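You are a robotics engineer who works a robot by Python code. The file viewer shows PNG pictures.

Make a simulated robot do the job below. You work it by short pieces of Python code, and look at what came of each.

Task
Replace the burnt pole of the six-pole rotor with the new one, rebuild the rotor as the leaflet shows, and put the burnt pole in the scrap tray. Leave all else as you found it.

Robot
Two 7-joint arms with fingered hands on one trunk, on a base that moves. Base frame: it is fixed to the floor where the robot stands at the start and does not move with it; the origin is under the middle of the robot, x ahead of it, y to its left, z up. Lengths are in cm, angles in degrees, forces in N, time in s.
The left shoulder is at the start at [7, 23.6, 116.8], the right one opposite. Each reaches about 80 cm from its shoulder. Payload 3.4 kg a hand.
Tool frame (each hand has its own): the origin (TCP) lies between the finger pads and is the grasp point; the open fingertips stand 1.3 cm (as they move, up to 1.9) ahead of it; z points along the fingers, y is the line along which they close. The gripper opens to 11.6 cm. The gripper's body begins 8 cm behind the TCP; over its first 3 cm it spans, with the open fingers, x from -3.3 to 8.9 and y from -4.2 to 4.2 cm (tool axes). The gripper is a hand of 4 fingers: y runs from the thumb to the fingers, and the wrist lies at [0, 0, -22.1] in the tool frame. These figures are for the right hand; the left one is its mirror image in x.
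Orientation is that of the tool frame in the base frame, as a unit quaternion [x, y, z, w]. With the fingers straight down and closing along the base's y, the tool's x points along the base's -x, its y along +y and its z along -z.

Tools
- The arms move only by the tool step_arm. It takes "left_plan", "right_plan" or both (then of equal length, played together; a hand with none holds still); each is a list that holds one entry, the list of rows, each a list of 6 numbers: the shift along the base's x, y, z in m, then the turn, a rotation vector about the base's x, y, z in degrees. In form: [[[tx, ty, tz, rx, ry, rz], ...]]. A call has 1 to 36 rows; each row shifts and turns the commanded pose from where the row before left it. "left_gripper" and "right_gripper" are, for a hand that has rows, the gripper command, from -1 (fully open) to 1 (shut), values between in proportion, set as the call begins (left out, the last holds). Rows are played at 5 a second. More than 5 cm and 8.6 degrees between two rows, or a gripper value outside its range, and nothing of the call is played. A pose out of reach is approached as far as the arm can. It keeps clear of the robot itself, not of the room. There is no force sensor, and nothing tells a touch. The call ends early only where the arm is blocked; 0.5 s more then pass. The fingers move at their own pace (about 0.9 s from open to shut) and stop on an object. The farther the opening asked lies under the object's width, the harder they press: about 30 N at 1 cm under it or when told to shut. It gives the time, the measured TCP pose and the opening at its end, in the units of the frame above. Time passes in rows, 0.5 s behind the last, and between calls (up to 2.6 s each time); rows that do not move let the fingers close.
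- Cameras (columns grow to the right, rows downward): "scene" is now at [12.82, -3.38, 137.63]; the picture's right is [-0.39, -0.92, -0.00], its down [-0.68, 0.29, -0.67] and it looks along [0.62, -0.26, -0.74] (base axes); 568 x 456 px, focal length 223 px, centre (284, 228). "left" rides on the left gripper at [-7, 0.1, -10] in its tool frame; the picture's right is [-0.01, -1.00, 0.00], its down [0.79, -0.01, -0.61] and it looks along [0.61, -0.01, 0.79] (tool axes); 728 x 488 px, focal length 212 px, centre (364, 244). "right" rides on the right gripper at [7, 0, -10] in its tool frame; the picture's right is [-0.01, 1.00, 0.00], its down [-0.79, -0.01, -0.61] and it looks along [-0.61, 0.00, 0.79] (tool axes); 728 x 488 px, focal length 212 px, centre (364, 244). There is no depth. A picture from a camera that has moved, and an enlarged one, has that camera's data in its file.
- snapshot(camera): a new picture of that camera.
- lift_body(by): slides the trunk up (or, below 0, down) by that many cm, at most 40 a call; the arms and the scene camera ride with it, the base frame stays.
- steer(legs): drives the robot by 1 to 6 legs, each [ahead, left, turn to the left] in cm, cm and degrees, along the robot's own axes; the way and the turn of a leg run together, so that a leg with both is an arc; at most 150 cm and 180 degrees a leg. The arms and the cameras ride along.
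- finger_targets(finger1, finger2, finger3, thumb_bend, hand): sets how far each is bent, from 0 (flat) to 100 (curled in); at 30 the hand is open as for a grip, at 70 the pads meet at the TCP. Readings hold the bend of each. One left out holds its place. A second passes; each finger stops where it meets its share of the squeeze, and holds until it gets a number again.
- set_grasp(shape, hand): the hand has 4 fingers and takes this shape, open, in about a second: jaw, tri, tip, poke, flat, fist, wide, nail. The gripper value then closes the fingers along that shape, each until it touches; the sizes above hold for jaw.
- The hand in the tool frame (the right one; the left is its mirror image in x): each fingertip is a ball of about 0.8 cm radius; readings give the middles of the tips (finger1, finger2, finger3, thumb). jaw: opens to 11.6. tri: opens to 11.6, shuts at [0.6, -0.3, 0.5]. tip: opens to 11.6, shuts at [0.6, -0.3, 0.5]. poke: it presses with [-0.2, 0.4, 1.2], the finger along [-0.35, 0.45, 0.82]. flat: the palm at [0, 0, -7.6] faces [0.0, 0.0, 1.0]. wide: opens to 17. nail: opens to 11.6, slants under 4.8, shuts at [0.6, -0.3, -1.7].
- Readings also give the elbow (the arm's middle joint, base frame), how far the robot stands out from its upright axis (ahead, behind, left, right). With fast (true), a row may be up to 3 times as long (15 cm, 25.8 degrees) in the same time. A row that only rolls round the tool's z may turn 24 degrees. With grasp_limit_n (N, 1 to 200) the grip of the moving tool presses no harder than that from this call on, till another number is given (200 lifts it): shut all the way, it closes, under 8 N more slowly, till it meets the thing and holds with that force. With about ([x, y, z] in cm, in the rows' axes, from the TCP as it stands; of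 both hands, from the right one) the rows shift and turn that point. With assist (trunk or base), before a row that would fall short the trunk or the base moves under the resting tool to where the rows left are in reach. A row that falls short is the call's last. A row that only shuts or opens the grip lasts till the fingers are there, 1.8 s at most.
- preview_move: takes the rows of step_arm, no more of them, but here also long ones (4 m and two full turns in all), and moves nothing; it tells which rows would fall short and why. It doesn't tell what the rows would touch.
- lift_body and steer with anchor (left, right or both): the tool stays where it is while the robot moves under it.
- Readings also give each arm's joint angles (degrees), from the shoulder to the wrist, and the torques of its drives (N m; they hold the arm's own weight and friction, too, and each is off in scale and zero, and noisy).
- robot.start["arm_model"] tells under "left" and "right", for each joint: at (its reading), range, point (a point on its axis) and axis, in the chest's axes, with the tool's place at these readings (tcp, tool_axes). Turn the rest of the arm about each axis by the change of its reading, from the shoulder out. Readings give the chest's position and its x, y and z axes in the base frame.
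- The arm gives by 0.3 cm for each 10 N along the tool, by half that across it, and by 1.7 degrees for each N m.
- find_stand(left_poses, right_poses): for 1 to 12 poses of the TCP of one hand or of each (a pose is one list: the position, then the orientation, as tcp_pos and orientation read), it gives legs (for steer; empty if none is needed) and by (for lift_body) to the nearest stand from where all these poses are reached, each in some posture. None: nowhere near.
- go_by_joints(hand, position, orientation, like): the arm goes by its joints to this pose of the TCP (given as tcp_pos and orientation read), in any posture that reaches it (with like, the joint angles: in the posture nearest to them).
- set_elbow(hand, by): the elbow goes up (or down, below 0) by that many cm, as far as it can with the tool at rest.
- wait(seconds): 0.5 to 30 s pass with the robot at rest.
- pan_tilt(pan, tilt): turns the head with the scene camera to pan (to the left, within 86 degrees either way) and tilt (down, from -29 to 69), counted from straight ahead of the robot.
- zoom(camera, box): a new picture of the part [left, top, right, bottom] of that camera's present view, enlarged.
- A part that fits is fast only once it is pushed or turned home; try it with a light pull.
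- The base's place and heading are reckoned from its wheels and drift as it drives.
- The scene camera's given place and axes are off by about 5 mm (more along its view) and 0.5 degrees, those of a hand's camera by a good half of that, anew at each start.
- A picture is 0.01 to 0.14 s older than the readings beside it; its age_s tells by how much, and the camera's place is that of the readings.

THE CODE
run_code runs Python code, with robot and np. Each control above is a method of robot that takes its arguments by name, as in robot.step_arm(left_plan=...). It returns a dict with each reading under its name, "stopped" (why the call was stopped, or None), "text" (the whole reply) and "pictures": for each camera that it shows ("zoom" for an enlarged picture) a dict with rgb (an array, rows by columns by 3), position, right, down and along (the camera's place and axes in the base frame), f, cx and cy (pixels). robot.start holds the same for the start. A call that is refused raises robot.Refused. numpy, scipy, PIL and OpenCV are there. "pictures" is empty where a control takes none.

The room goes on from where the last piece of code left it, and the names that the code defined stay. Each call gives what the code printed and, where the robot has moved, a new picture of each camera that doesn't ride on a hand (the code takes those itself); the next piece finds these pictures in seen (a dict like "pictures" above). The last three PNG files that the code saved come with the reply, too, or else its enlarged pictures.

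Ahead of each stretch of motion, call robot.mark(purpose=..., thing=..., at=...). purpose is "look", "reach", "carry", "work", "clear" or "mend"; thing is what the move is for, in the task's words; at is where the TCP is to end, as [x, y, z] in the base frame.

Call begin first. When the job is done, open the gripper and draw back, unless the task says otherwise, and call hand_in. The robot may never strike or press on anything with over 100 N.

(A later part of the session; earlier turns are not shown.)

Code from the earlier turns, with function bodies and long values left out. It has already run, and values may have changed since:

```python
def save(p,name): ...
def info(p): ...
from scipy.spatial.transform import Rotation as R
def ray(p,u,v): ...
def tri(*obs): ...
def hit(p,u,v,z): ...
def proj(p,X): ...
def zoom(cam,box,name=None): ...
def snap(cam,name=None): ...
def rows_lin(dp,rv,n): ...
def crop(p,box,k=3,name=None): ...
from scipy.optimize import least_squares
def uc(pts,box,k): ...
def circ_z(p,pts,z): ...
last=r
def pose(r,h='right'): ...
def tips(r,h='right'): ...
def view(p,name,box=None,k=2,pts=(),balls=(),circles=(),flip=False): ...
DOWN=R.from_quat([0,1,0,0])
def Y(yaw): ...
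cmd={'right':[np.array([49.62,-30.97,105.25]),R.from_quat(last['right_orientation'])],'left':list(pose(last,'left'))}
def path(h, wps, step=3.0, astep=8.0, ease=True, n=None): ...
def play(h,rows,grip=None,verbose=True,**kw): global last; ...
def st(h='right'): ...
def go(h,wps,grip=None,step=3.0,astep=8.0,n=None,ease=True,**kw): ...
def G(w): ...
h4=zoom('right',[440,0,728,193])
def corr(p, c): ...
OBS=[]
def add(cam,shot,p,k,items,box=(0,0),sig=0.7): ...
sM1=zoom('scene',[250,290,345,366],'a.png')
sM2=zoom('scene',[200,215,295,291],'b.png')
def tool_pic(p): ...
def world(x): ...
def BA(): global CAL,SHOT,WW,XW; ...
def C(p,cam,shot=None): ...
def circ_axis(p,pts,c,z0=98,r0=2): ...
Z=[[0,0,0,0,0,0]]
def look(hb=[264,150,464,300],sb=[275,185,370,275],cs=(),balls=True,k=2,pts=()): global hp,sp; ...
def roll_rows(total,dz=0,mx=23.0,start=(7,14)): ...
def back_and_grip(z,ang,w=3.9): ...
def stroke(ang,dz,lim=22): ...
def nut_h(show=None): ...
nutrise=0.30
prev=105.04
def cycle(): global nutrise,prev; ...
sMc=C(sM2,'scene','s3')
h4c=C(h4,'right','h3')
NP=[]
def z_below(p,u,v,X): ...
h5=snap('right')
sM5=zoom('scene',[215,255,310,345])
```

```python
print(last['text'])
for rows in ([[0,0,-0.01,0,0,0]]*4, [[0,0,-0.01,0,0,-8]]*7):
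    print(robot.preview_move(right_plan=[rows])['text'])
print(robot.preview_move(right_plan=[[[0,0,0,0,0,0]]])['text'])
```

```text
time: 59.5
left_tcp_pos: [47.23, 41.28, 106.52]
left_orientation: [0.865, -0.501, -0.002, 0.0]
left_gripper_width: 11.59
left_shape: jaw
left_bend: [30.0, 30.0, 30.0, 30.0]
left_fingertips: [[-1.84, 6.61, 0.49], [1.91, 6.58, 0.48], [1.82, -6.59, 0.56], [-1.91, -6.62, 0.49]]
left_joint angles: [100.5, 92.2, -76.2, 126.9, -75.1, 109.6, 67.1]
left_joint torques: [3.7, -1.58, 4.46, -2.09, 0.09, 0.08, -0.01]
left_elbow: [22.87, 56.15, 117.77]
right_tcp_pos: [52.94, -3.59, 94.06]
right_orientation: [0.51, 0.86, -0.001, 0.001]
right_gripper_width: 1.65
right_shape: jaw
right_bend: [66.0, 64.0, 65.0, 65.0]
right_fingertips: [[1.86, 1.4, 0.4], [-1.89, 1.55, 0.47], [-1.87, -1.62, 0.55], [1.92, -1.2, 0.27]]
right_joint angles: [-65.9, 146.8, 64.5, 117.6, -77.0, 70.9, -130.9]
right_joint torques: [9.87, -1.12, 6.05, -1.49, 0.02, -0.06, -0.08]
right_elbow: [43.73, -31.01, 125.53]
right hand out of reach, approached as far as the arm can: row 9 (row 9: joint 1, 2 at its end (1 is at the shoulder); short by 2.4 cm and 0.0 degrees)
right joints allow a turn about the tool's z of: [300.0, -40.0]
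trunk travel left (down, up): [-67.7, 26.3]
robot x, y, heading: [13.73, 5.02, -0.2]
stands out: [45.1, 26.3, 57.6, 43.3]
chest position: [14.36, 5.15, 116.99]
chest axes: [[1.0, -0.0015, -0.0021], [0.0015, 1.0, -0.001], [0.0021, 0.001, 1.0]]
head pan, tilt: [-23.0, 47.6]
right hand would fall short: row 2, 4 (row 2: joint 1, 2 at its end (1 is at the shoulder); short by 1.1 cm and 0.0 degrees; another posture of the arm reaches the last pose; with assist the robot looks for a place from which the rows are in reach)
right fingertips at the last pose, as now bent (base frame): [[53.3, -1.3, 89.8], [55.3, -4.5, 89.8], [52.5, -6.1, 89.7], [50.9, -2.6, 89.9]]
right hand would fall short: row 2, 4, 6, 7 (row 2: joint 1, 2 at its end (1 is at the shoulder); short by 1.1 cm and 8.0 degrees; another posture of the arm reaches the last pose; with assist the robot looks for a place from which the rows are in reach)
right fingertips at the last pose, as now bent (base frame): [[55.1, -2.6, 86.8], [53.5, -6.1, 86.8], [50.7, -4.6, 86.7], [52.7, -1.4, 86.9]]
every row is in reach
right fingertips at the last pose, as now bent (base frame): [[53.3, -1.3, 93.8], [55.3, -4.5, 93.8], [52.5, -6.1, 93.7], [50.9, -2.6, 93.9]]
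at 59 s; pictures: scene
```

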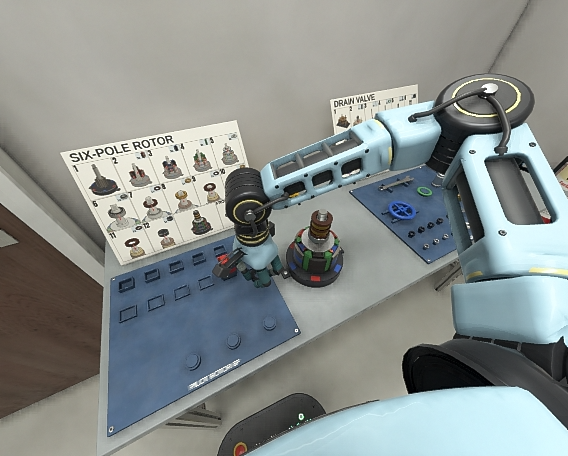

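```python
AM=robot.start['arm_model']
def fk(q,h='right'):
    m=AM[h];Rm=np.eye(3);t=np.zeros(3);pts=[]
    for i in range(7):
        a=np.array(m['axis'][i]);a=a/np.linalg.norm(a);p=np.array(m['point'][i]);pts.append(Rm@p+t)
        Ri=R.from_rotvec(a*np.radians(q[i]-m['at'][i])).as_matrix()
        t=t+Rm@(p-Ri@p);Rm=Rm@Ri
    return Rm@np.array(m['tcp'])+t,Rm@np.array(m['tool_axes']).T,pts
CH=np.array([14.33,5.14,116.98])
t_,M_,pts_=fk(last['right_joint angles']);print(t_+CH,R.from_matrix(M_).as_quat(),pts_[3]+CH)
RG=np.array(AM['right']['range'])
def best(pos,Q,q0,ch=CH,yaw=0):
    Rb=R.from_euler('z',yaw,degrees=True);pos=Rb.inv().apply(np.array(pos)-ch);Q=Rb.inv()*Q
    def f(q):
        t,M,_=fk(q);m=np.minimum(q-RG[:,0],RG[:,1]-q)[:6]
        return np.r_[(t-pos)*10,np.degrees((R.from_matrix(M)*Q.inv()).as_rotvec())*3,np.maximum(0,25-m)**2*0.003]
    s=least_squares(f,q0,max_nfev=60);q=s.x
    return round(float(np.minimum(q-RG[:,0],RG[:,1]-q)[:6].min()),0),round(float(np.linalg.norm(s.fun[:3])/10),1),np.round(q).astype(int).tolist()
def TL(yaw,tilt): return R.from_euler('z',yaw,degrees=True)*R.from_euler('y',-tilt,degrees=True)*DOWN
PS={'nutmat':([53,-3,87],Y(0)),'peg1':([44.9,-2.8,88],Y(0)),'peg2':([44.4,5.7,88],Y(0)),'plate':([53,7,88],Y(0)),'newpole':([60.5,2.7,92],TL(0,20)),'nest1':([69,-3,92],Y(0)),'nest2':([68.7,3,92],Y(0)),'tray':([86,-21,89],TL(0,30)),'nut':([55.85,-20.15,105],Y(0)),'high':([55.85,-20.15,113],Y(0)),'pole':([52.4,-18.4,95],TL(-27,20))}
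qA=np.array([-48,119,61,115,-70,90,120.]);qB=np.array([114,40,-115,115,-77,71,120.])
for n,(p_,Q_) in PS.items():
    print(n,'| A0',best(p_,Q_,qA)[:2],'A-8',best(p_,Q_,qA,CH-[0,0,8])[:2],'A-14',best(p_,Q_,qA,CH-[0,0,14])[:2],'A-8,+8y',best(p_,Q_,qA,CH+[0,8,-8])[:2],'| B0',best(p_,Q_,qB))
```

```text
[52.73792683 -3.54854251 94.42048782] [ 5.10533429e-01  8.59854866e-01 -2.75431841e-05  2.28595025e-03] [ 43.7316571  -31.10161743 125.90861522]
nutmat | A0 (-7.0, 0.0) A-8 (-2.0, 0.0) A-14 (0.0, 0.0) A-8,+8y (11.0, 0.0) | B0 (25.0, 0.0, [107, 28, -122, 114, -85, 63, 170])
peg1 | A0 (-5.0, 0.0) A-8 (1.0, 0.0) A-14 (4.0, 0.0) A-8,+8y (3.0, 0.0) | B0 (13.0, 0.0, [106, 32, -119, 131, -93, 66, 186])
peg2 | A0 (-20.0, 0.0) A-8 (-16.0, 0.0) A-14 (-14.0, 0.0) A-8,+8y (-0.0, 0.0) | B0 (25.0, 0.0, [116, 7, -122, 119, -78, 54, 191])
plate | A0 (-22.0, 0.0) A-8 (-19.0, 0.0) A-14 (-18.0, 0.0) A-8,+8y (-5.0, 0.0) | B0 (30.0, 0.0, [105, 9, -117, 101, -78, 64, 175])
newpole | A0 (-14.0, 0.0) A-8 (-11.0, 0.0) A-14 (-10.0, 0.0) A-8,+8y (3.0, 0.0) | B0 (25.0, 0.0, [115, 16, -122, 109, -96, 59, 183])
nest1 | A0 (-18.0, 0.0) A-8 (-16.0, 0.0) A-14 (-16.0, 0.0) A-8,+8y (-5.0, 0.0) | B0 (28.0, 0.0, [104, 15, -119, 71, -68, 72, 138])
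nest2 | A0 (-26.0, 0.1) A-8 (-25.0, 0.1) A-14 (-26.0, 0.1) A-8,+8y (-13.0, 0.0) | B0 (29.0, 0.0, [101, 6, -115, 63, -68, 75, 142])
tray | A0 (-13.0, 0.0) A-8 (-8.0, 0.0) A-14 (-7.0, 0.0) A-8,+8y (-5.0, 0.0) | B0 (27.0, 0.0, [93, 26, -120, 50, -83, 43, 118])
nut | A0 (25.0, 0.0) A-8 (21.0, 0.0) A-14 (15.0, 0.0) A-8,+8y (23.0, 0.0) | B0 (25.0, 0.0, [131, 61, -118, 114, -70, 90, 138])
high | A0 (21.0, 0.0) A-8 (13.0, 0.0) A-14 (6.0, 0.0) A-8,+8y (14.0, 0.0) | B0 (20.0, 0.0, [146, 54, -126, 106, -58, 95, 133])
pole | A0 (3.0, 0.0) A-8 (5.0, 0.0) A-14 (10.0, 0.0) A-8,+8y (5.0, 0.0) | B0 (3.0, 0.0, [113, 67, -116, 141, -108, 84, 192])
at 59 s; pictures: none, as the robot has not moved
```

```python
cmd['right'][0]=np.array([52.98,-3.58,94.1])
h6=zoom('right',[180,80,340,187]); view(h6,'a.png',k=1.3)
h7=zoom('right',[440,20,680,240]); view(h7,'b.png',k=1.6)
s7=zoom('scene',[175,235,270,311]); view(s7,'c.png',k=1.8)
for dz in (0,7):
  for n,(p_,Q_) in PS.items(): print(dz,n,best(p_,Q_,qB,CH-[0,0,dz])[:2],end='; ')
  print()
```

```text
0 nutmat (25.0, 0.0); 0 peg1 (13.0, 0.0); 0 peg2 (25.0, 0.0); 0 plate (30.0, 0.0); 0 newpole (25.0, 0.0); 0 nest1 (28.0, 0.0); 0 nest2 (29.0, 0.0); 0 tray (27.0, 0.0); 0 nut (25.0, 0.0); 0 high (20.0, 0.0); 0 pole (3.0, 0.0); 
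7 nutmat (25.0, 0.0); 7 peg1 (11.0, 0.0); 7 peg2 (23.0, 0.0); 7 plate (35.0, 0.0); 7 newpole (32.0, 0.0); 7 nest1 (31.0, 0.0); 7 nest2 (29.0, 0.0); 7 tray (25.0, 0.0); 7 nut (21.0, 0.0); 7 high (14.0, 0.0); 7 pole (4.0, 0.0);
at 59 s; pictures: a.png, b.png, c.png
```

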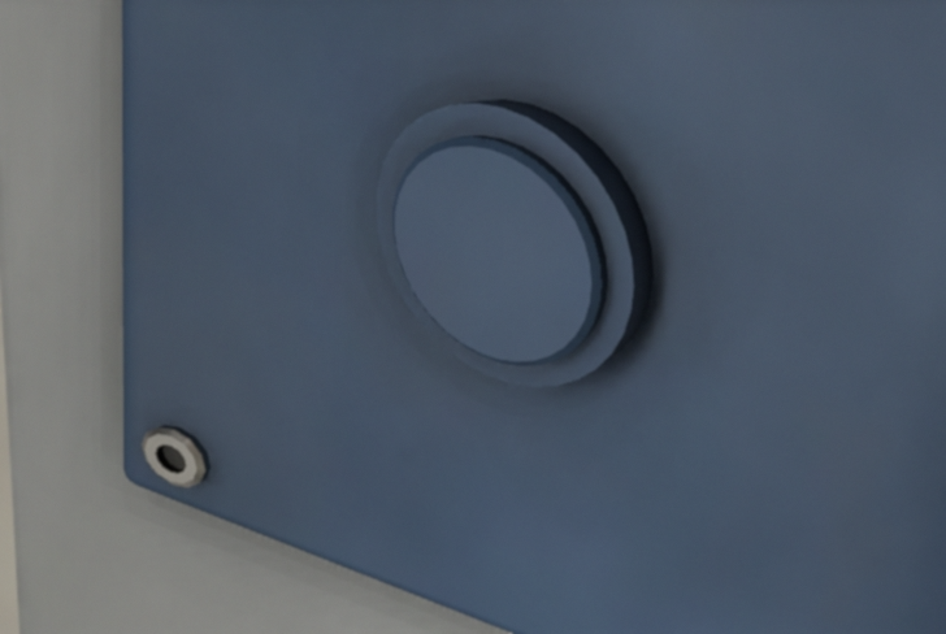

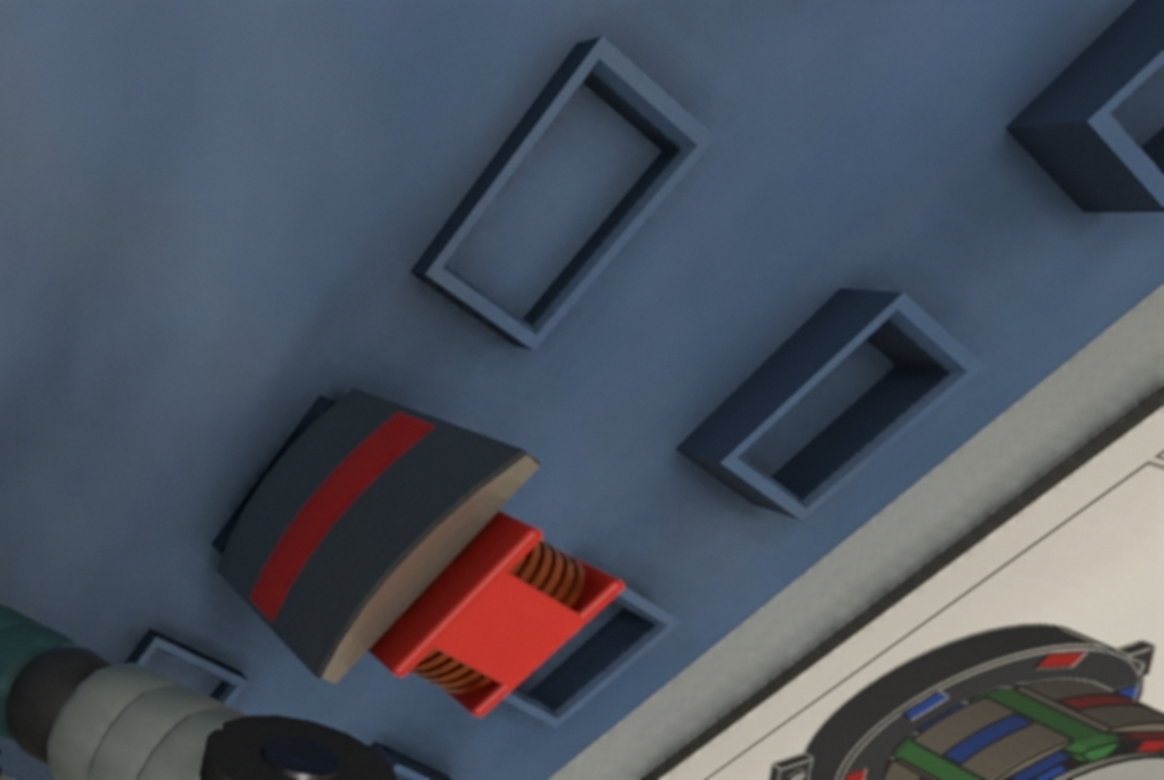

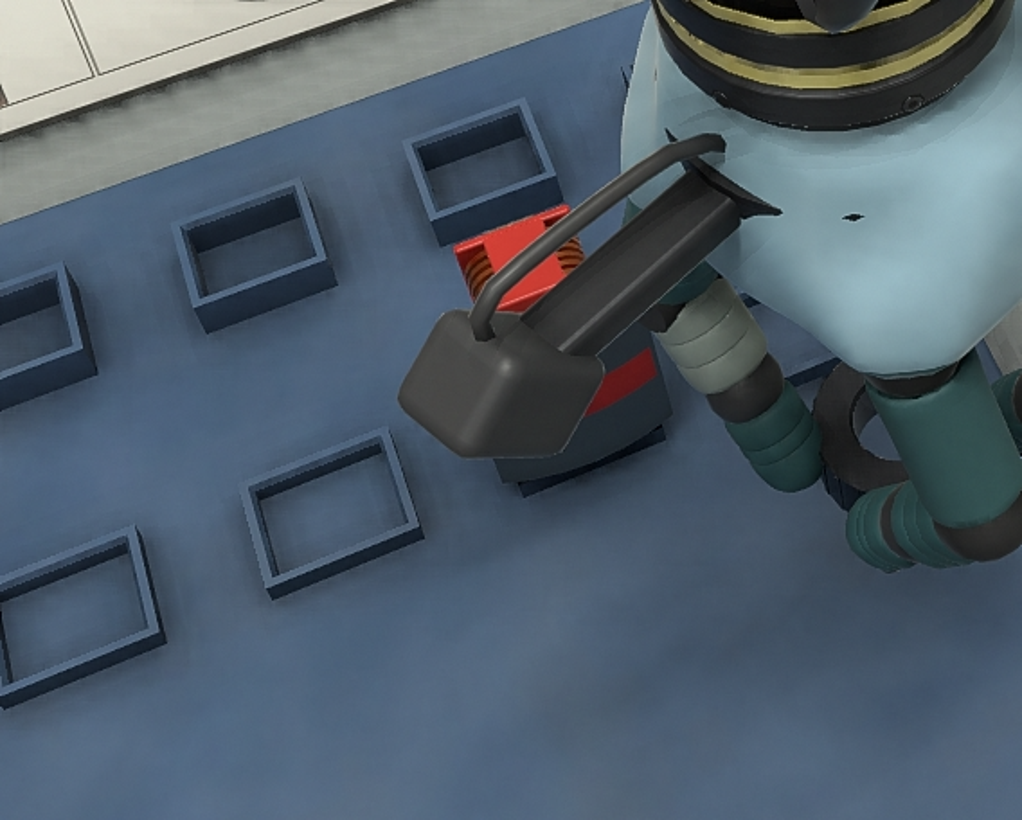

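```python
add('right','h6',h6,1.3,[('M1',(171,458)),('peg:1',(493,254))],sig=1.2)
add('scene','s5',sM5,1.8,[('M1',(820,689)),('peg:1',(576,610)),('LL',(721,161)),('BL',(785,99))])
add('scene','s3',sM1,1,[('peg:1',(115,191))])
add('scene','s5',s7,1.8,[('pn:4FL',(268,583)),('pn:4FR',(421,524)),('pn:4BR',(387,427)),('pn:4BL',(238,486)),('mat:p4FL',(272,600)),('mat:p4FR',(424,538)),
  ('wn:4FL',(196,304)),('wn:4FR',(329,260)),('wn:4BR',(299,178)),('wn:4BL',(171,222)),('mat:w4FL',(207,333)),('mat:w4FR',(337,286)),('wn:5FL',(430,219)),('wn:5FR',(556,176)),('wn:5BR',(525,98)),('wn:5BL',(402,143))],sig=1)
add('right','h6',h7,1.6,[('pn:4FL',(602,36)),('pn:4FR',(424,276)),('pn:4BR',(532,349)),('pn:4BL',(713,135)),('mat:p4FL',(578,43)),('mat:p4FR',(411,271)),
  ('wn:4FL',(902,292)),('wn:4FR',(721,463)),('wn:4BR',(801,519)),('wn:4BL',(983,369)),('mat:w4FL',(840,288)),('mat:w4FR',(678,449)),('wn:5BL',(680,622)),('wn:5BR',(556,725))],sig=1.2)
add('scene','s3',sM2,1,[('pn:6FL',(271,332)),('pn:6FR',(346,303)),('pn:6BR',(321,260)),('pn:6BL',(248,285)),('wn:6FL',(218,195)),('wn:6FR',(281,172)),('wn:6BR',(260,134)),('wn:6BL',(196,156))],sig=1)
add('right','h3',h4,1.6,[('pn:6FL',(227,299)),('pn:6FR',(117,398)),('pn:6BR',(163,472)),('pn:6BL',(266,385)),('wn:6FL',(327,519)),('wn:6FR',(231,589)),('wn:6BR',(268,651)),('wn:6BL',(358,586))],sig=1.5)
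def BA():
    global CAL,WW,XW,SHOT
    shots=sorted({o[1] for o in OBS if o[1]});fp=sorted({o[3] for o in OBS if isinstance(o[3],str) and ':' in o[3]});gs=sorted({n.split(':')[0] for n in fp})
    i0=25+6*len(shots);i1=i0+2*len(fp)
    init=[]
    for n in fp:
        o=[o for o in OBS if isinstance(o[3],str) and o[3]==n][0];init+=list(hit(o[2],o[4],o[5],86.5)[:2])
    x0=np.r_[XW[:25],np.zeros(6*len(shots)),init,[86.5]*len(gs)]
    def wd(x):
        W=world(x)
        for i,n in enumerate(fp): W[n]=np.r_[x[i0+2*i:i0+2*i+2],x[i1+gs.index(n.split(':')[0])]]
        return W
    def f(x):
        W=wd(x);Cc={'scene':x[13:19],'right':x[19:25]};res=[];cache={}
        for cam,shot,p,n,u,v,sg in OBS:
            if id(p) not in cache:
                c=Cc[cam].copy()
                if shot: i=shots.index(shot);c=c+x[25+6*i:31+6*i]
                cache[id(p)]=corr(p,c)
            res+=list((proj(cache[id(p)],W[n] if isinstance(n,str) else n)-[u,v])/sg)
        res+=list(Cc['scene']/[.5,.5,.8,.5,.5,.5])+list(Cc['right']/[.3,.3,.3,.3,.3,.3])
        for i,s in enumerate(shots): res+=list(x[25+6*i:31+6*i]/([.5,.5,.5,.15,.2,.2] if s=='s0' else [.07,.07,.07,.1,.1,.1]))
        return np.array(res)
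    s=least_squares(f,x0); x=s.x; sd=np.sqrt(np.diag(np.linalg.inv(s.jac.T@s.jac)))
    CAL={'scene':x[13:19],'right':x[19:25]};WW=wd(x);XW=x;SHOT={sn:x[25+6*i:31+6*i] for i,sn in enumerate(shots)}
    print('world',np.round(x[:13],2),'\n sd',np.round(sd[:13],2));print({k:np.round(v,2) for k,v in CAL.items()});print(dict(zip(gs,np.round(x[i1:],2))),np.round(sd[i1:],2));print('rms',np.sqrt(np.mean(s.fun**2)),'max',np.abs(s.fun).max(), np.argmax(np.abs(s.fun))//2)
BA()
print({k:np.round(v,2).tolist() for k,v in WW.items() if ':' in k})
```

```text
world [ 55.88 -20.14 104.72   6.79  87.93 153.33   8.81  85.96  40.94  -7.71
  73.23  -5.8   85.94] 
 sd [0.06 0.05 0.07 0.02 0.1  0.17 0.03 0.11 0.06 0.07 0.12 0.08 0.11]
{'scene': array([ 0.24, -0.21, -0.03,  0.06,  0.39, -0.16]), 'right': array([ 0.15, -0.07,  0.03, -0.07,  0.16, -0.04])}
{'mat': np.float64(85.84), 'peg': np.float64(87.06), 'pn': np.float64(86.48), 'wn': np.float64(87.13)} [0.16 0.11 0.12 0.13]
rms 0.47713222348985496 max 1.5403134243904333 84
{'mat:p4FL': [59.06, 10.35, 85.84], 'mat:p4FR': [59.27, 6.79, 85.84], 'mat:w4FL': [67.09, 10.68, 85.84], 'mat:w4FR': [67.3, 7.41, 85.84], 'peg:1': [44.65, -2.77, 87.06], 'pn:4BL': [61.94, 10.49, 86.48], 'pn:4BR': [62.17, 6.93, 86.48], 'pn:4FL': [59.05, 10.3, 86.48], 'pn:4FR': [59.23, 6.71, 86.48], 'pn:6BL': [62.66, -1.46, 86.48], 'pn:6BR': [62.75, -4.95, 86.48], 'pn:6FL': [59.8, -1.69, 86.48], 'pn:6FR': [59.98, -5.25, 86.48], 'wn:4BL': [69.86, 10.78, 87.13], 'wn:4BR': [69.99, 7.54, 87.13], 'wn:4FL': [67.0, 10.62, 87.13], 'wn:4FR': [67.15, 7.33, 87.13], 'wn:5BL': [70.13, 4.87, 87.13], 'wn:5BR': [70.33, 1.6, 87.13], 'wn:5FL': [67.39, 4.71, 87.13], 'wn:5FR': [67.48, 1.42, 87.13], 'wn:6BL': [70.45, -1.15, 87.13], 'wn:6BR': [70.62, -4.39, 87.13], 'wn:6FL': [67.64, -1.45, 87.13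], 'wn:6FR': [67.82, -4.65, 87.13]}
at 59 s; pictures: none, as the robot has not moved
```

```python
AX=WW['S'][:2].copy()
robot.mark(purpose="carry",thing="nut",at=[53,-3.6,87.3])
r=robot.lift_body(by=-6.8); last=r
cmd['right'][0]=cmd['right'][0]+[0,0,-6.8]; cmd['left'][0]=cmd['left'][0]+[0,0,-6.8]
st(); print(r['chest position'],r['stopped'])
look(sb=[215,225,310,301],k=1.4,cs=[(53,-3.6,85.8,1.9)])
```

```text
t=61.1 cmd [52.98 -3.58 87.3 ] meas-cmd [-0.07 -0.14  0.07] rot err [-0.16 -0.04  0.66] w 1.65 j [-66.5, 146.7, 64.7, 117.6, -77.6, 71.0, -130.7] tq [9.99, -0.07, 6.07, -1.57, 0.05, -0.1, -0.02]
   tips [[1.86, 1.4, 0.4], [-1.9, 1.61, 0.48], [-1.87, -1.62, 0.55], [1.92, -1.2, 0.27]] bend [66.0, 64.0, 65.0, 65.0]
[14.23, 5.16, 110.3] None
at 61 s; pictures: scene, a.png, b.png
```

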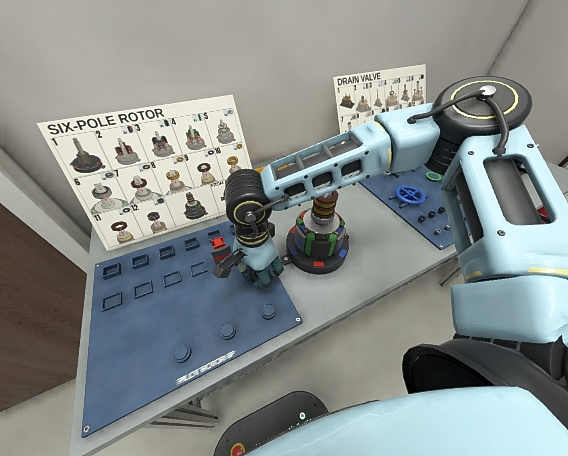

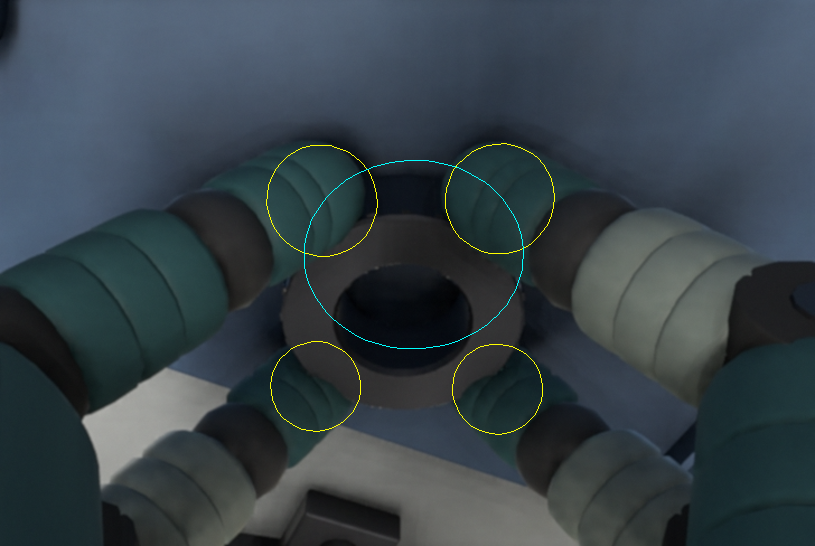

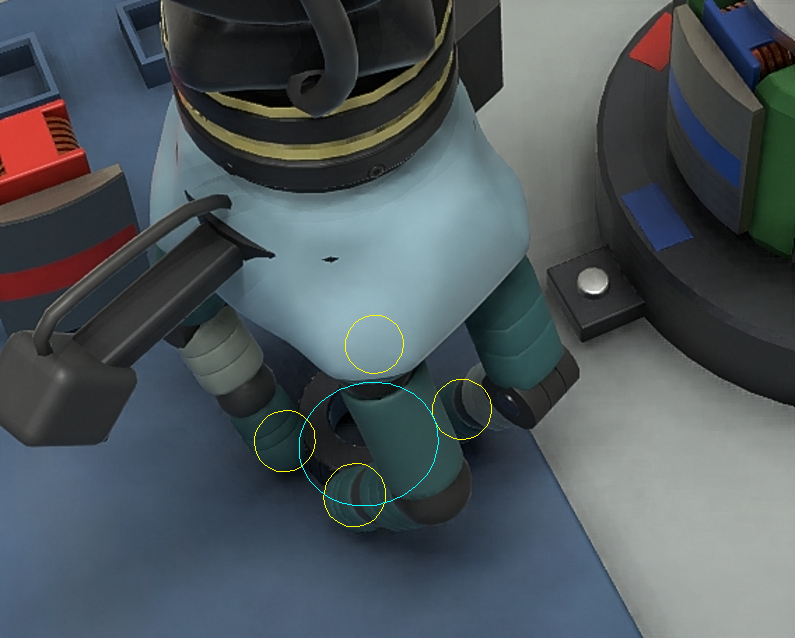

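```python
CH=np.array([14.33,5.14,110.2])
robot.mark(purpose="clear",thing="nut",at=[53,-3.6,92])
play('right',Z,G(3.9),verbose=False)
go('right',[([53,-3.7,91.5],None)],step=2)
look(sb=[215,235,310,311],k=1.4,cs=[(53,-3.6,87.2,1.9)],balls=False)
def sweep(qa,qb):
    out=[]
    for s in np.linspace(0,1,11):
        t,M,pts=fk(np.array(qa)*(1-s)+np.array(qb)*s);out.append(np.round(t+CH).astype(int).tolist()+[int(np.degrees(np.arccos(-M[2,2])))])
    return out
def ik(pos,Q,q0,j2=None):
    pos=np.array(pos)-CH
    def f(q):
        t,M,_=fk(q)
        return np.r_[(t-pos)*10,np.degrees((R.from_matrix(M)*Q.inv()).as_rotvec())*3,(q-q0)*0.01]
    return least_squares(f,q0).x
qa=np.array(last['right_joint angles'])
for pos in ([55.9,-20.1,110],[47,-27,108]):
    qb=ik(pos,Y(-62),np.array([131,61,-118,114,-70,90,-160.]));print(np.round(qb));print(sweep(qa,qb))
for pos in ([45,-28,100],[43,-30,104],[48,-33,100]):
    a=ik(pos,Y(-62),np.array([-48,105,61,114,-70,90,-160.]));b=ik(pos,Y(-62),np.array([131,75,-118,114,-70,90,-160.]));print(pos,np.round(a),np.round(b));print(sweep(a,b))
```

```text
t=63.5 cmd [53.  -3.7 91.5] meas-cmd [-0.08 -0.11 -0.01] rot err [-0.16 -0.04  0.66] w 3.91 j [-59.9, 146.1, 66.1, 117.2, -70.3, 74.0, -133.4] tq [10.11, 0.08, 6.0, -2.27, 0.14, 0.06, -0.04]
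   tips [[1.9, 2.76, 0.52], [-1.86, 2.81, 0.33], [-1.94, -2.81, 0.49], [1.88, -2.77, 0.48]] bend [56.0, 56.0, 56.0, 57.0]
[ 139.   54. -111.  101.  -59.  104. -163.]
code33:10: RuntimeWarning: invalid value encountered in arccos
  t,M,pts=fk(np.array(qa)*(1-s)+np.array(qb)*s);out.append(np.round(t+CH).astype(int).tolist()+[int(np.degrees(np.arccos(-M[2,2])))])
Traceback (most recent call last):
  File "code33", line 20, in <module>
    qb=ik(pos,Y(-62),np.array([131,61,-118,114,-70,90,-160.]));print(np.round(qb));print(sweep(qa,qb))
                                                                                         ~~~~~^^^^^^^
  File "code33", line 10, in sweep
    t,M,pts=fk(np.array(qa)*(1-s)+np.array(qb)*s);out.append(np.round(t+CH).astype(int).tolist()+[int(np.degrees(np.arccos(-M[2,2])))])
                                                                                                  ~~~^^^^^^^^^^^^^^^^^^^^^^^^^^^^^^^^
ValueError: cannot convert float NaN to integer
at 63 s; pictures: scene, a.png, b.png
```

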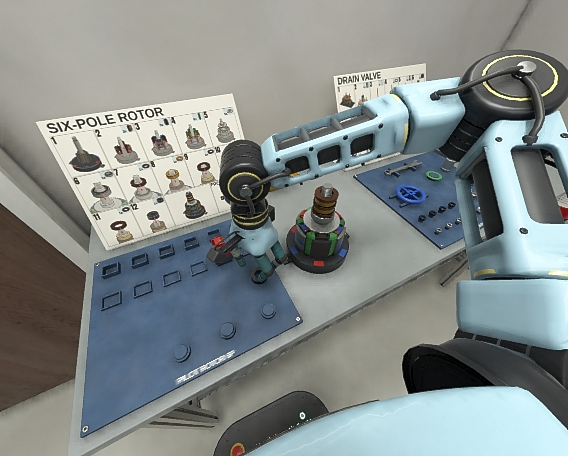

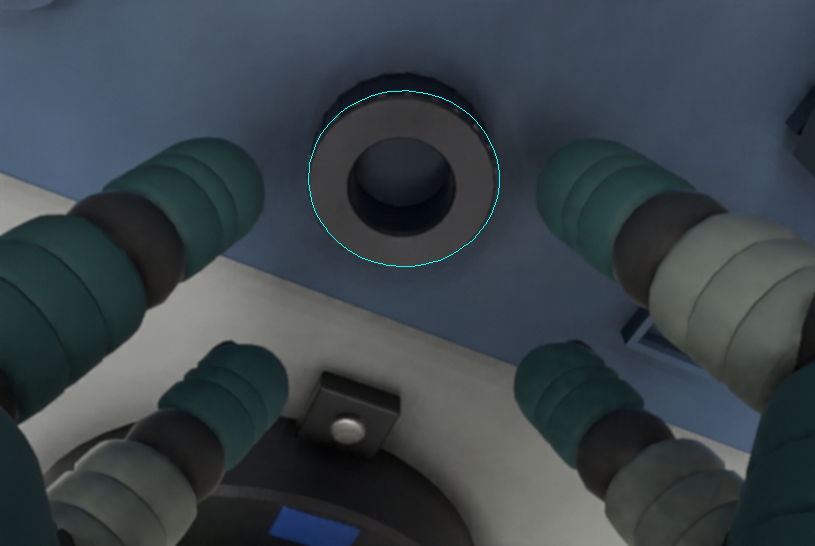

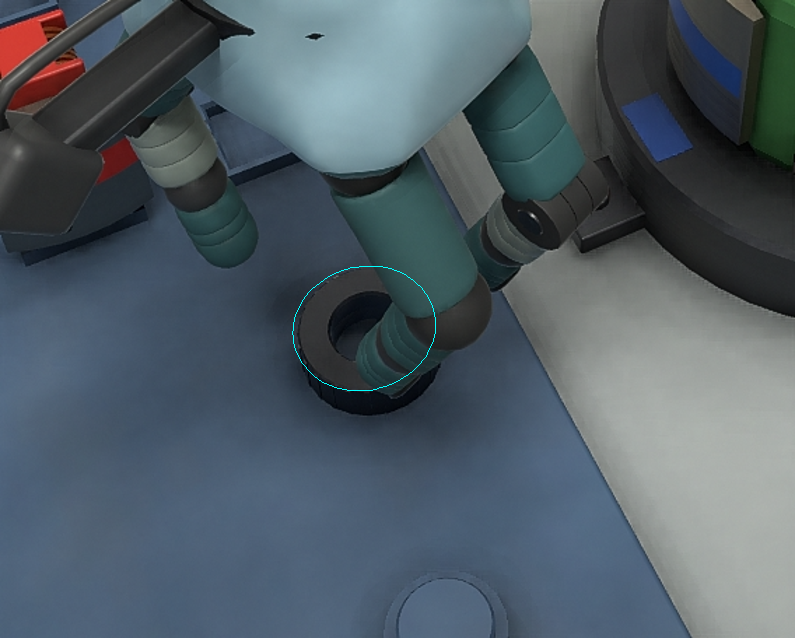

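```python
def sweep(qa,qb):
    out=[]
    for s in np.linspace(0,1,9):
        t,M,pts=fk(np.array(qa)*(1-s)+np.array(qb)*s);out.append(np.round(t+CH).astype(int).tolist()+[int(np.degrees(np.arccos(np.clip(-M[2,2],-1,1))))])
    return out
for pos in ([55.9,-20.1,110],):
    qb=ik(pos,Y(-62),np.array([131,61,-118,114,-70,90,-160.]));print(np.round(qb));print(sweep(qa,qb))
for pos in ([50,-20,110],[46,-24,109],[45,-28,108],[45,-28,100],[48,-31,108]):
    a=ik(pos,Y(-62),np.array([-48,105,61,114,-70,90,-160.]));b=ik(pos,Y(-62),np.array([131,75,-118,114,-70,90,-160.]));print(pos,np.round(a),np.round(b));print(sweep(a,b))
    qb=ik([55.9,-20.1,110],Y(-62),np.array([131,61,-118,114,-70,90,-160.]));print('  to rotor',sweep(a,qb))
```

```text
[ 139.   54. -111.  101.  -59.  104. -163.]
[[53, -4, 92, 0], [58, -18, 98, 11], [57, -30, 103, 11], [54, -35, 103, 10], [54, -35, 102, 18], [55, -30, 101, 26], [56, -24, 103, 26], [56, -20, 106, 16], [56, -20, 110, 0]]
[50, -20, 110] [ -36.  118.   70.  114.  -56.  106. -156.] [ 143.   62. -109.  114.  -56.  107. -155.]
[[50, -20, 110, 0], [49, -26, 111, 2], [48, -29, 110, 9], [48, -30, 109, 16], [48, -28, 108, 22], [49, -24, 108, 23], [50, -21, 108, 20], [50, -19, 109, 11], [50, -20, 110, 0]]
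  to rotor [[50, -20, 110, 0], [50, -26, 111, 4], [49, -30, 110, 12], [50, -31, 108, 20], [51, -28, 107, 27], [53, -24, 106, 28], [54, -21, 107, 24], [55, -19, 108, 13], [56, -20, 110, 0]]
[46, -24, 109] [ -33.  105.   71.  122.  -57.  113. -156.] [ 146.   75. -108.  122.  -57.  113. -156.]
[[46, -24, 109, 0], [45, -27, 109, 1], [45, -28, 109, 5], [45, -28, 108, 9], [45, -27, 107, 12], [45, -26, 107, 13], [46, -24, 108, 11], [46, -23, 108, 6], [46, -24, 109, 0]]
  to rotor [[46, -24, 109, 0], [46, -27, 109, 6], [47, -28, 108, 14], [48, -28, 107, 22], [50, -25, 106, 26], [52, -22, 106, 26], [53, -19, 107, 21], [55, -18, 108, 11], [56, -20, 110, 0]]
[45, -28, 108] [ -34.   97.   72.  123.  -61.  118. -162.] [ 145.   83. -107.  123.  -61.  118. -162.]
[[45, -28, 108, 0], [45, -29, 108, 0], [44, -30, 108, 2], [44, -30, 107, 4], [44, -29, 107, 5], [45, -29, 107, 5], [45, -28, 107, 4], [45, -28, 107, 2], [45, -28, 108, 0]]
  to rotor [[45, -28, 108, 0], [45, -29, 107, 7], [46, -29, 106, 15], [48, -27, 105, 22], [50, -24, 105, 25], [52, -21, 106, 24], [53, -18, 107, 19], [55, -18, 108, 10], [56, -20, 110, 0]]
[45, -28, 100] [ -42.   88.   68.  133.  -72.  110. -164.] [ 137.   92. -111.  133.  -72.  110. -164.]
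[[45, -28, 100, 0], [45, -28, 100, 0], [45, -27, 100, 0], [45, -27, 100, 1], [45, -28, 100, 1], [45, -28, 100, 1], [45, -28, 100, 1], [45, -28, 100, 0], [45, -28, 100, 0]]
  to rotor [[45, -28, 100, 0], [46, -28, 100, 7], [47, -26, 100, 15], [49, -24, 100, 21], [51, -21, 101, 24], [52, -18, 103, 23], [53, -16, 105, 17], [55, -17, 107, 9], [56, -20, 110, 0]]
[48, -31, 108] [ -35.   98.   70.  115.  -67.  118. -170.] [ 144.   82. -109.  115.  -67.  118. -170.]
[[48, -31, 108, 0], [47, -32, 108, 0], [47, -33, 107, 2], [47, -33, 107, 4], [47, -33, 106, 6], [47, -32, 106, 6], [48, -31, 107, 5], [48, -31, 107, 3], [48, -31, 108, 0]]
  to rotor [[48, -31, 108, 0], [48, -33, 107, 6], [48, -32, 106, 14], [50, -30, 105, 21], [52, -26, 105, 25], [53, -22, 105, 24], [54, -19, 106, 19], [55, -18, 108, 10], [56, -20, 110, 0]]
at 63 s; pictures: none, as the robot has not moved
```

```python
_play=play
def play(h,rows,grip=None,verbose=True,**kw):
    pv=robot.preview_move(**{h+'_plan':[rows[:36]]})['text'] if np.abs(np.array(rows)).max()>0 else 'every row is in reach'
    if 'every row is in reach' not in pv: raise RuntimeError(pv)
    r=_play(h,rows,grip,verbose,**kw)
    if 'out of reach' in r['text'] or r['stopped']:
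        print('!!',[l for l in r['text'].split('\n') if 'reach' in l or 'block' in l or 'stop' in l]); cmd[h]=list(pose(r,h)); 
        raise RuntimeError('short or stopped')
    return r
robot.mark(purpose="reach",thing="bearing and rings",at=[47.5,-21,109.5])
r=go('right',[([51.5,-7,103],Y(-68)),([47.5,-21,109.5],Y(-80))],grip=G(6.0),step=3.5)
qa=np.array(r['right_joint angles']);qb=ik([47.5,-21,109.5],Y(-80),np.array([140,68,-112,114,-60,105,-140.]))
print(np.round(qb),sweep(qa,qb))
```

```text
t=66.1 cmd [ 47.5 -21.  109.5] meas-cmd [ 0.06 -0.18 -0.03] rot err [ 0.09 -0.07  0.71] w 5.91 j [-34.8, 112.1, 72.6, 119.9, -54.9, 109.0, -135.9] tq [5.97, 4.36, 4.75, -2.87, 0.08, 0.02, -0.07]
   tips [[1.86, 3.86, 0.51], [-1.91, 3.83, 0.48], [-1.89, -3.77, 0.46], [1.95, -3.73, 0.46]] bend [49.0, 50.0, 50.0, 50.0]
[ 145.   68. -108.  120.  -55.  109. -136.] [[47, -21, 110, 0], [47, -25, 110, 2], [46, -27, 110, 7], [46, -28, 109, 13], [46, -26, 108, 18], [47, -24, 108, 19], [47, -21, 108, 16], [47, -20, 109, 9], [48, -21, 109, 0]]
at 66 s; pictures: scene
```

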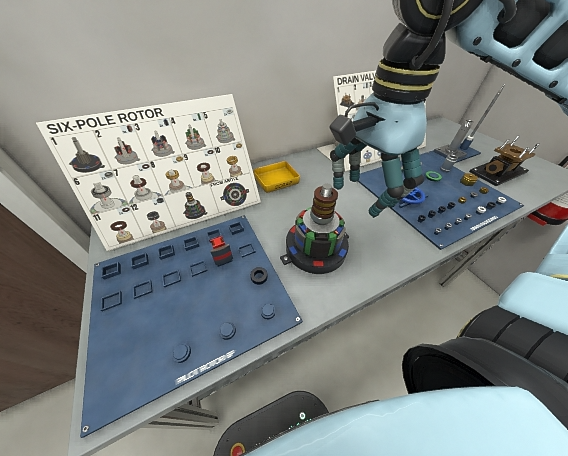

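```python
robot.mark(purpose="reach",thing="bearing and rings",at=[47.5,-21,109.5])
r=robot.go_by_joints(hand='right',position=[47.5,-21,109.5],orientation=[float(x) for x in Y(-80).as_quat()],like=[float(x) for x in qb]); last=r
print(r['stopped']); st()
```

```text
None
t=70.5 cmd [ 47.5 -21.  109.5] meas-cmd [-0.02  0.   -0.03] rot err [ 0.09 -0.07  0.14] w 5.91 j [145.4, 67.7, -107.7, 119.8, -54.7, 108.7, -135.3] tq [6.09, -5.59, 4.61, -2.78, -0.01, 0.05, -0.07]
   tips [[1.86, 3.86, 0.51], [-1.91, 3.83, 0.48], [-1.89, -3.77, 0.46], [1.95, -3.73, 0.46]] bend [49.0, 50.0, 50.0, 50.0]
at 71 s; pictures: scene
```

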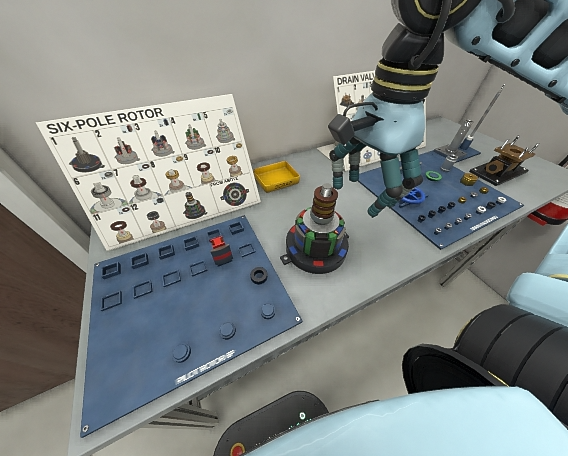

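```python
robot.mark(purpose="reach",thing="bearing and rings",at=[*AX,98.0])
r=go('right',[([AX[0]-1.5,AX[1]-0.1,109.0],None),([*AX,105.5],None),([*AX,98.0],None)],step=2.4)
STK=[(*AX,104.72,.87),(*AX,103.03,2.38),(*AX,98.25,2.6),(*AX,96.8,2.6)]
look(hb=[234,130,494,380],sb=[280,165,375,255],cs=STK,k=1.6)
```

```text
t=72.9 cmd [ 55.88 -20.14  98.  ] meas-cmd [-0.07 -0.11 -0.04] rot err [-0.07 -0.09  0.14] w 5.91 j [129.2, 61.8, -116.4, 114.8, -70.3, 90.8, -141.2] tq [7.68, -3.06, 5.94, -1.99, 0.03, -0.11, -0.07]
   tips [[1.86, 3.86, 0.51], [-1.91, 3.83, 0.48], [-1.89, -3.77, 0.46], [1.95, -3.73, 0.46]] bend [49.0, 50.0, 50.0, 50.0]
at 73 s; pictures: scene, a.png, b.png
```

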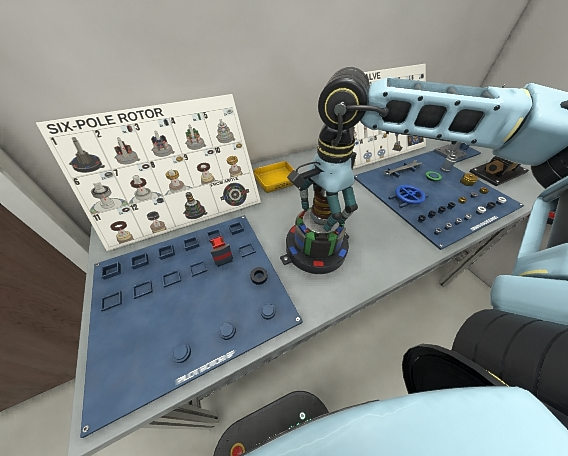

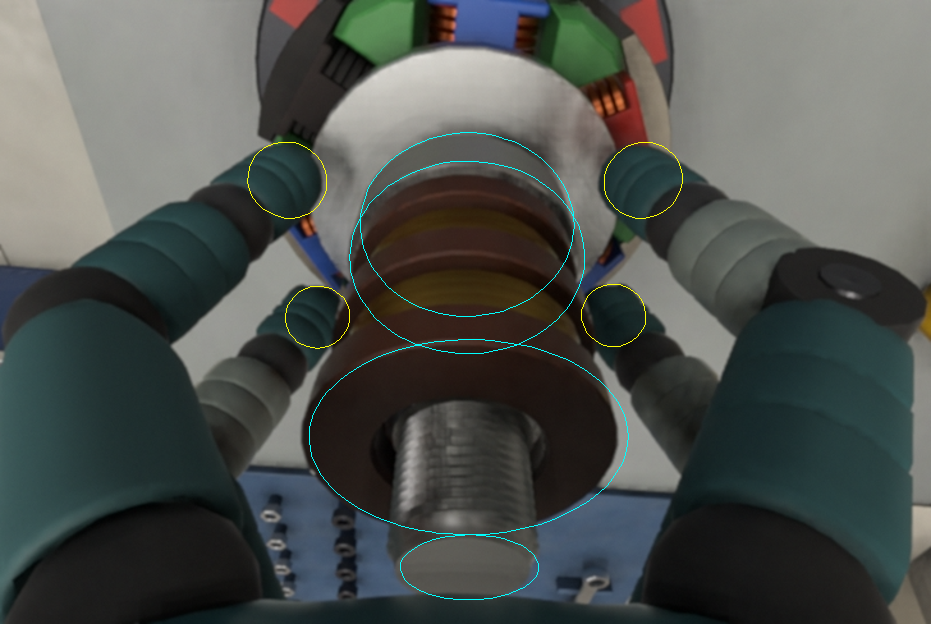

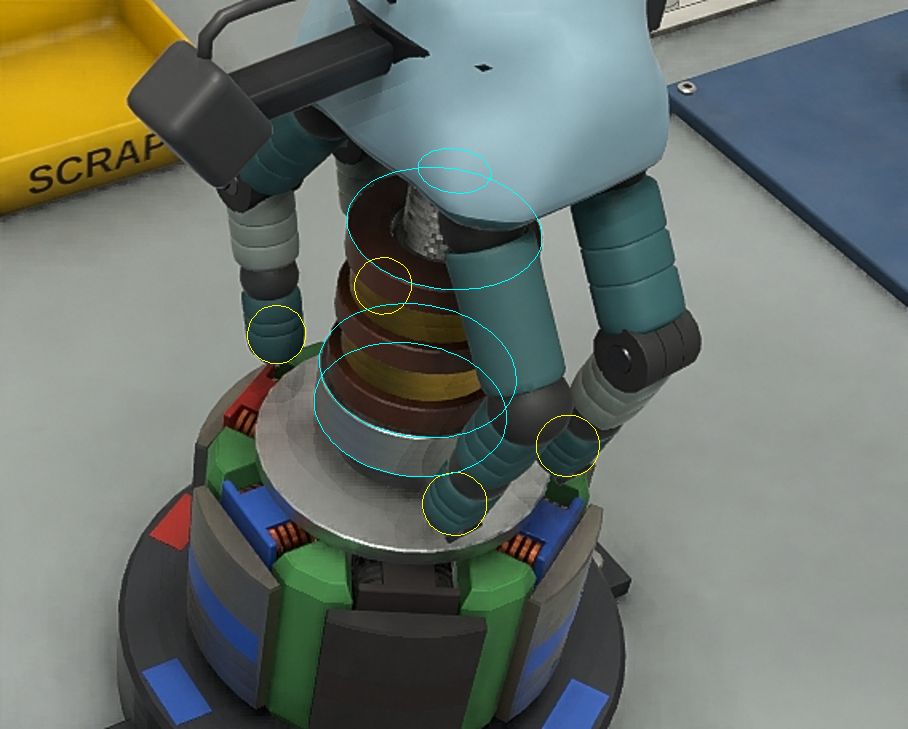

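```python
r=play('right',Z,1,grasp_limit_n=15); r_stack=r
hpS=C(zoom('right',[234,130,494,380]),'right'); view(hpS,'c.png',k=1.2,circles=STK)
robot.mark(purpose="carry",thing="bearing and rings",at=[44.65,-2.77,88.0])
r=go('right',[([*AX,107.3],None)],step=1.0)
d=np.array([0,0,9.3,0])
look(hb=[234,130,494,380],sb=[280,125,385,235],cs=[STK[0]]+[np.array(c)+d for c in STK[1:]],k=1.6)
```

```text
t=74.5 cmd [ 55.88 -20.14  98.  ] meas-cmd [-0.04 -0.11 -0.09] rot err [-0.07 -0.09  0.14] w 3.46 j [129.2, 61.8, -116.4, 114.8, -70.3, 90.7, -141.2] tq [9.0, -3.33, 6.4, -1.89, 0.01, 0.01, -0.02]
   tips [[1.93, 2.6, 0.44], [-1.91, 2.53, 0.35], [-1.87, -2.36, 0.4], [1.9, -2.33, 0.35]] bend [58.0, 58.0, 59.0, 58.0]
t=77.6 cmd [ 55.88 -20.14 107.3 ] meas-cmd [ 0.1  -0.09  0.17] rot err [ 0.09 -0.07  0.14] w 3.43 j [136.3, 56.9, -110.4, 105.2, -61.5, 102.0, -143.3] tq [9.18, -4.1, 6.81, -2.74, 0.07, -0.01, -0.06]
   tips [[1.83, 2.51, 0.48], [-1.91, 2.53, 0.35], [-1.87, -2.36, 0.4], [1.9, -2.33, 0.35]] bend [58.0, 58.0, 59.0, 58.0]
at 78 s; pictures: scene, c.png, a.png, b.png
```

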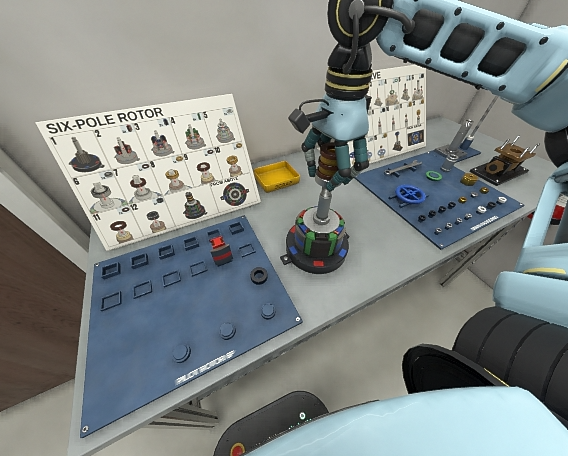

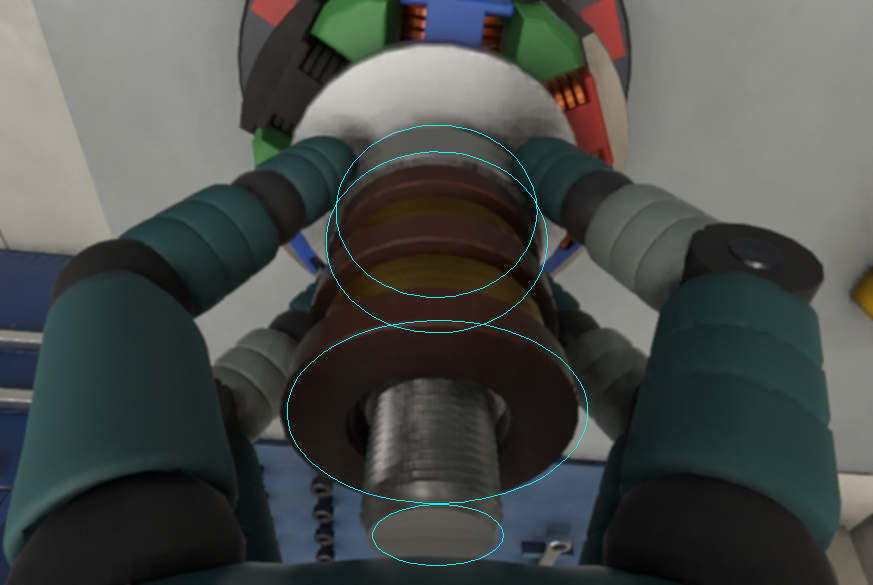

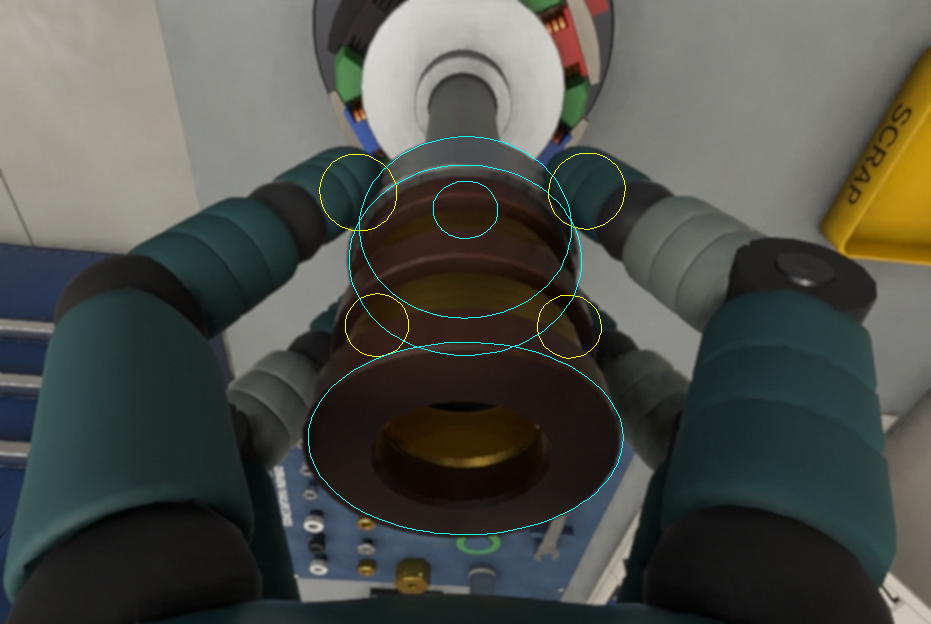

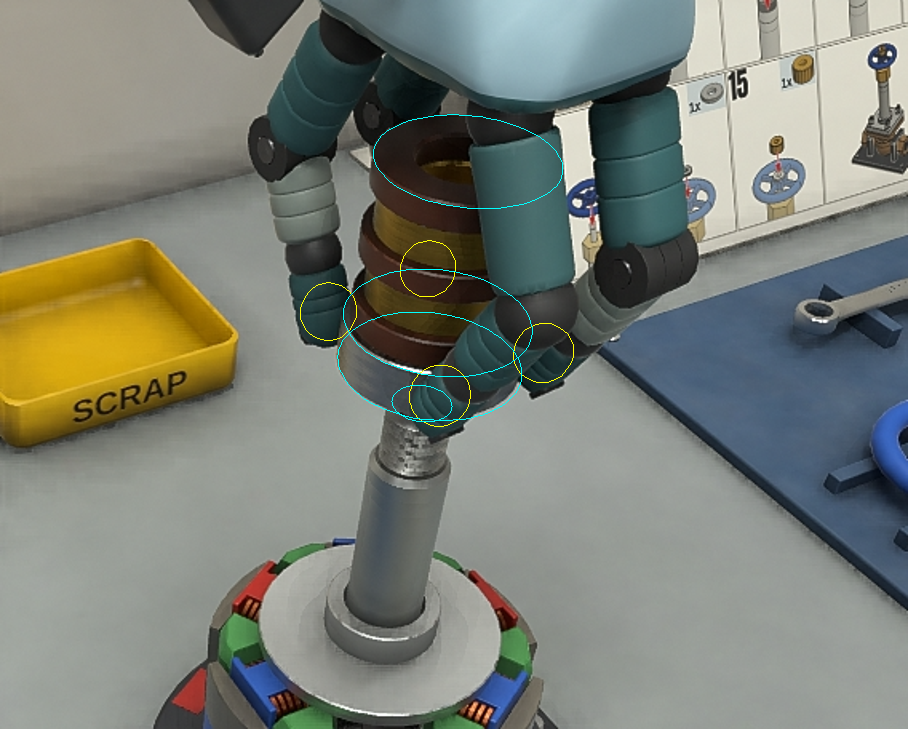

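```python
PG=WW['peg:1'][:2].copy()
robot.mark(purpose="carry",thing="bearing and rings",at=[*PG,87.9])
r=go('right',[([52.5,-14.5,107.6],None),([46,-4.8,99],None),([*PG,92.5],None),([*PG,90.2],None)],step=2.0)
d=np.array([PG[0]-AX[0],PG[1]-AX[1],90.2-98.0,0])
look(hb=[234,90,494,380],sb=[215,255,320,345],cs=[(*PG,87.06,1.19),(*PG,86.7,1.5)]+[np.array(c)+d for c in STK[1:]],k=1.6,balls=False)
```

```text
t=81.7 cmd [44.65 -2.77 90.2 ] meas-cmd [-0.03  0.09  0.14] rot err [-0.07 -0.09  0.07] w 3.44 j [126.2, 32.6, -116.3, 133.6, -70.3, 66.5, -100.2] tq [8.29, -0.77, 5.59, -2.17, -0.01, -0.12, -0.01]
   tips [[1.83, 2.51, 0.48], [-1.91, 2.53, 0.35], [-1.87, -2.36, 0.4], [1.9, -2.33, 0.35]] bend [58.0, 58.0, 59.0, 58.0]
at 82 s; pictures: scene, a.png, b.png
```

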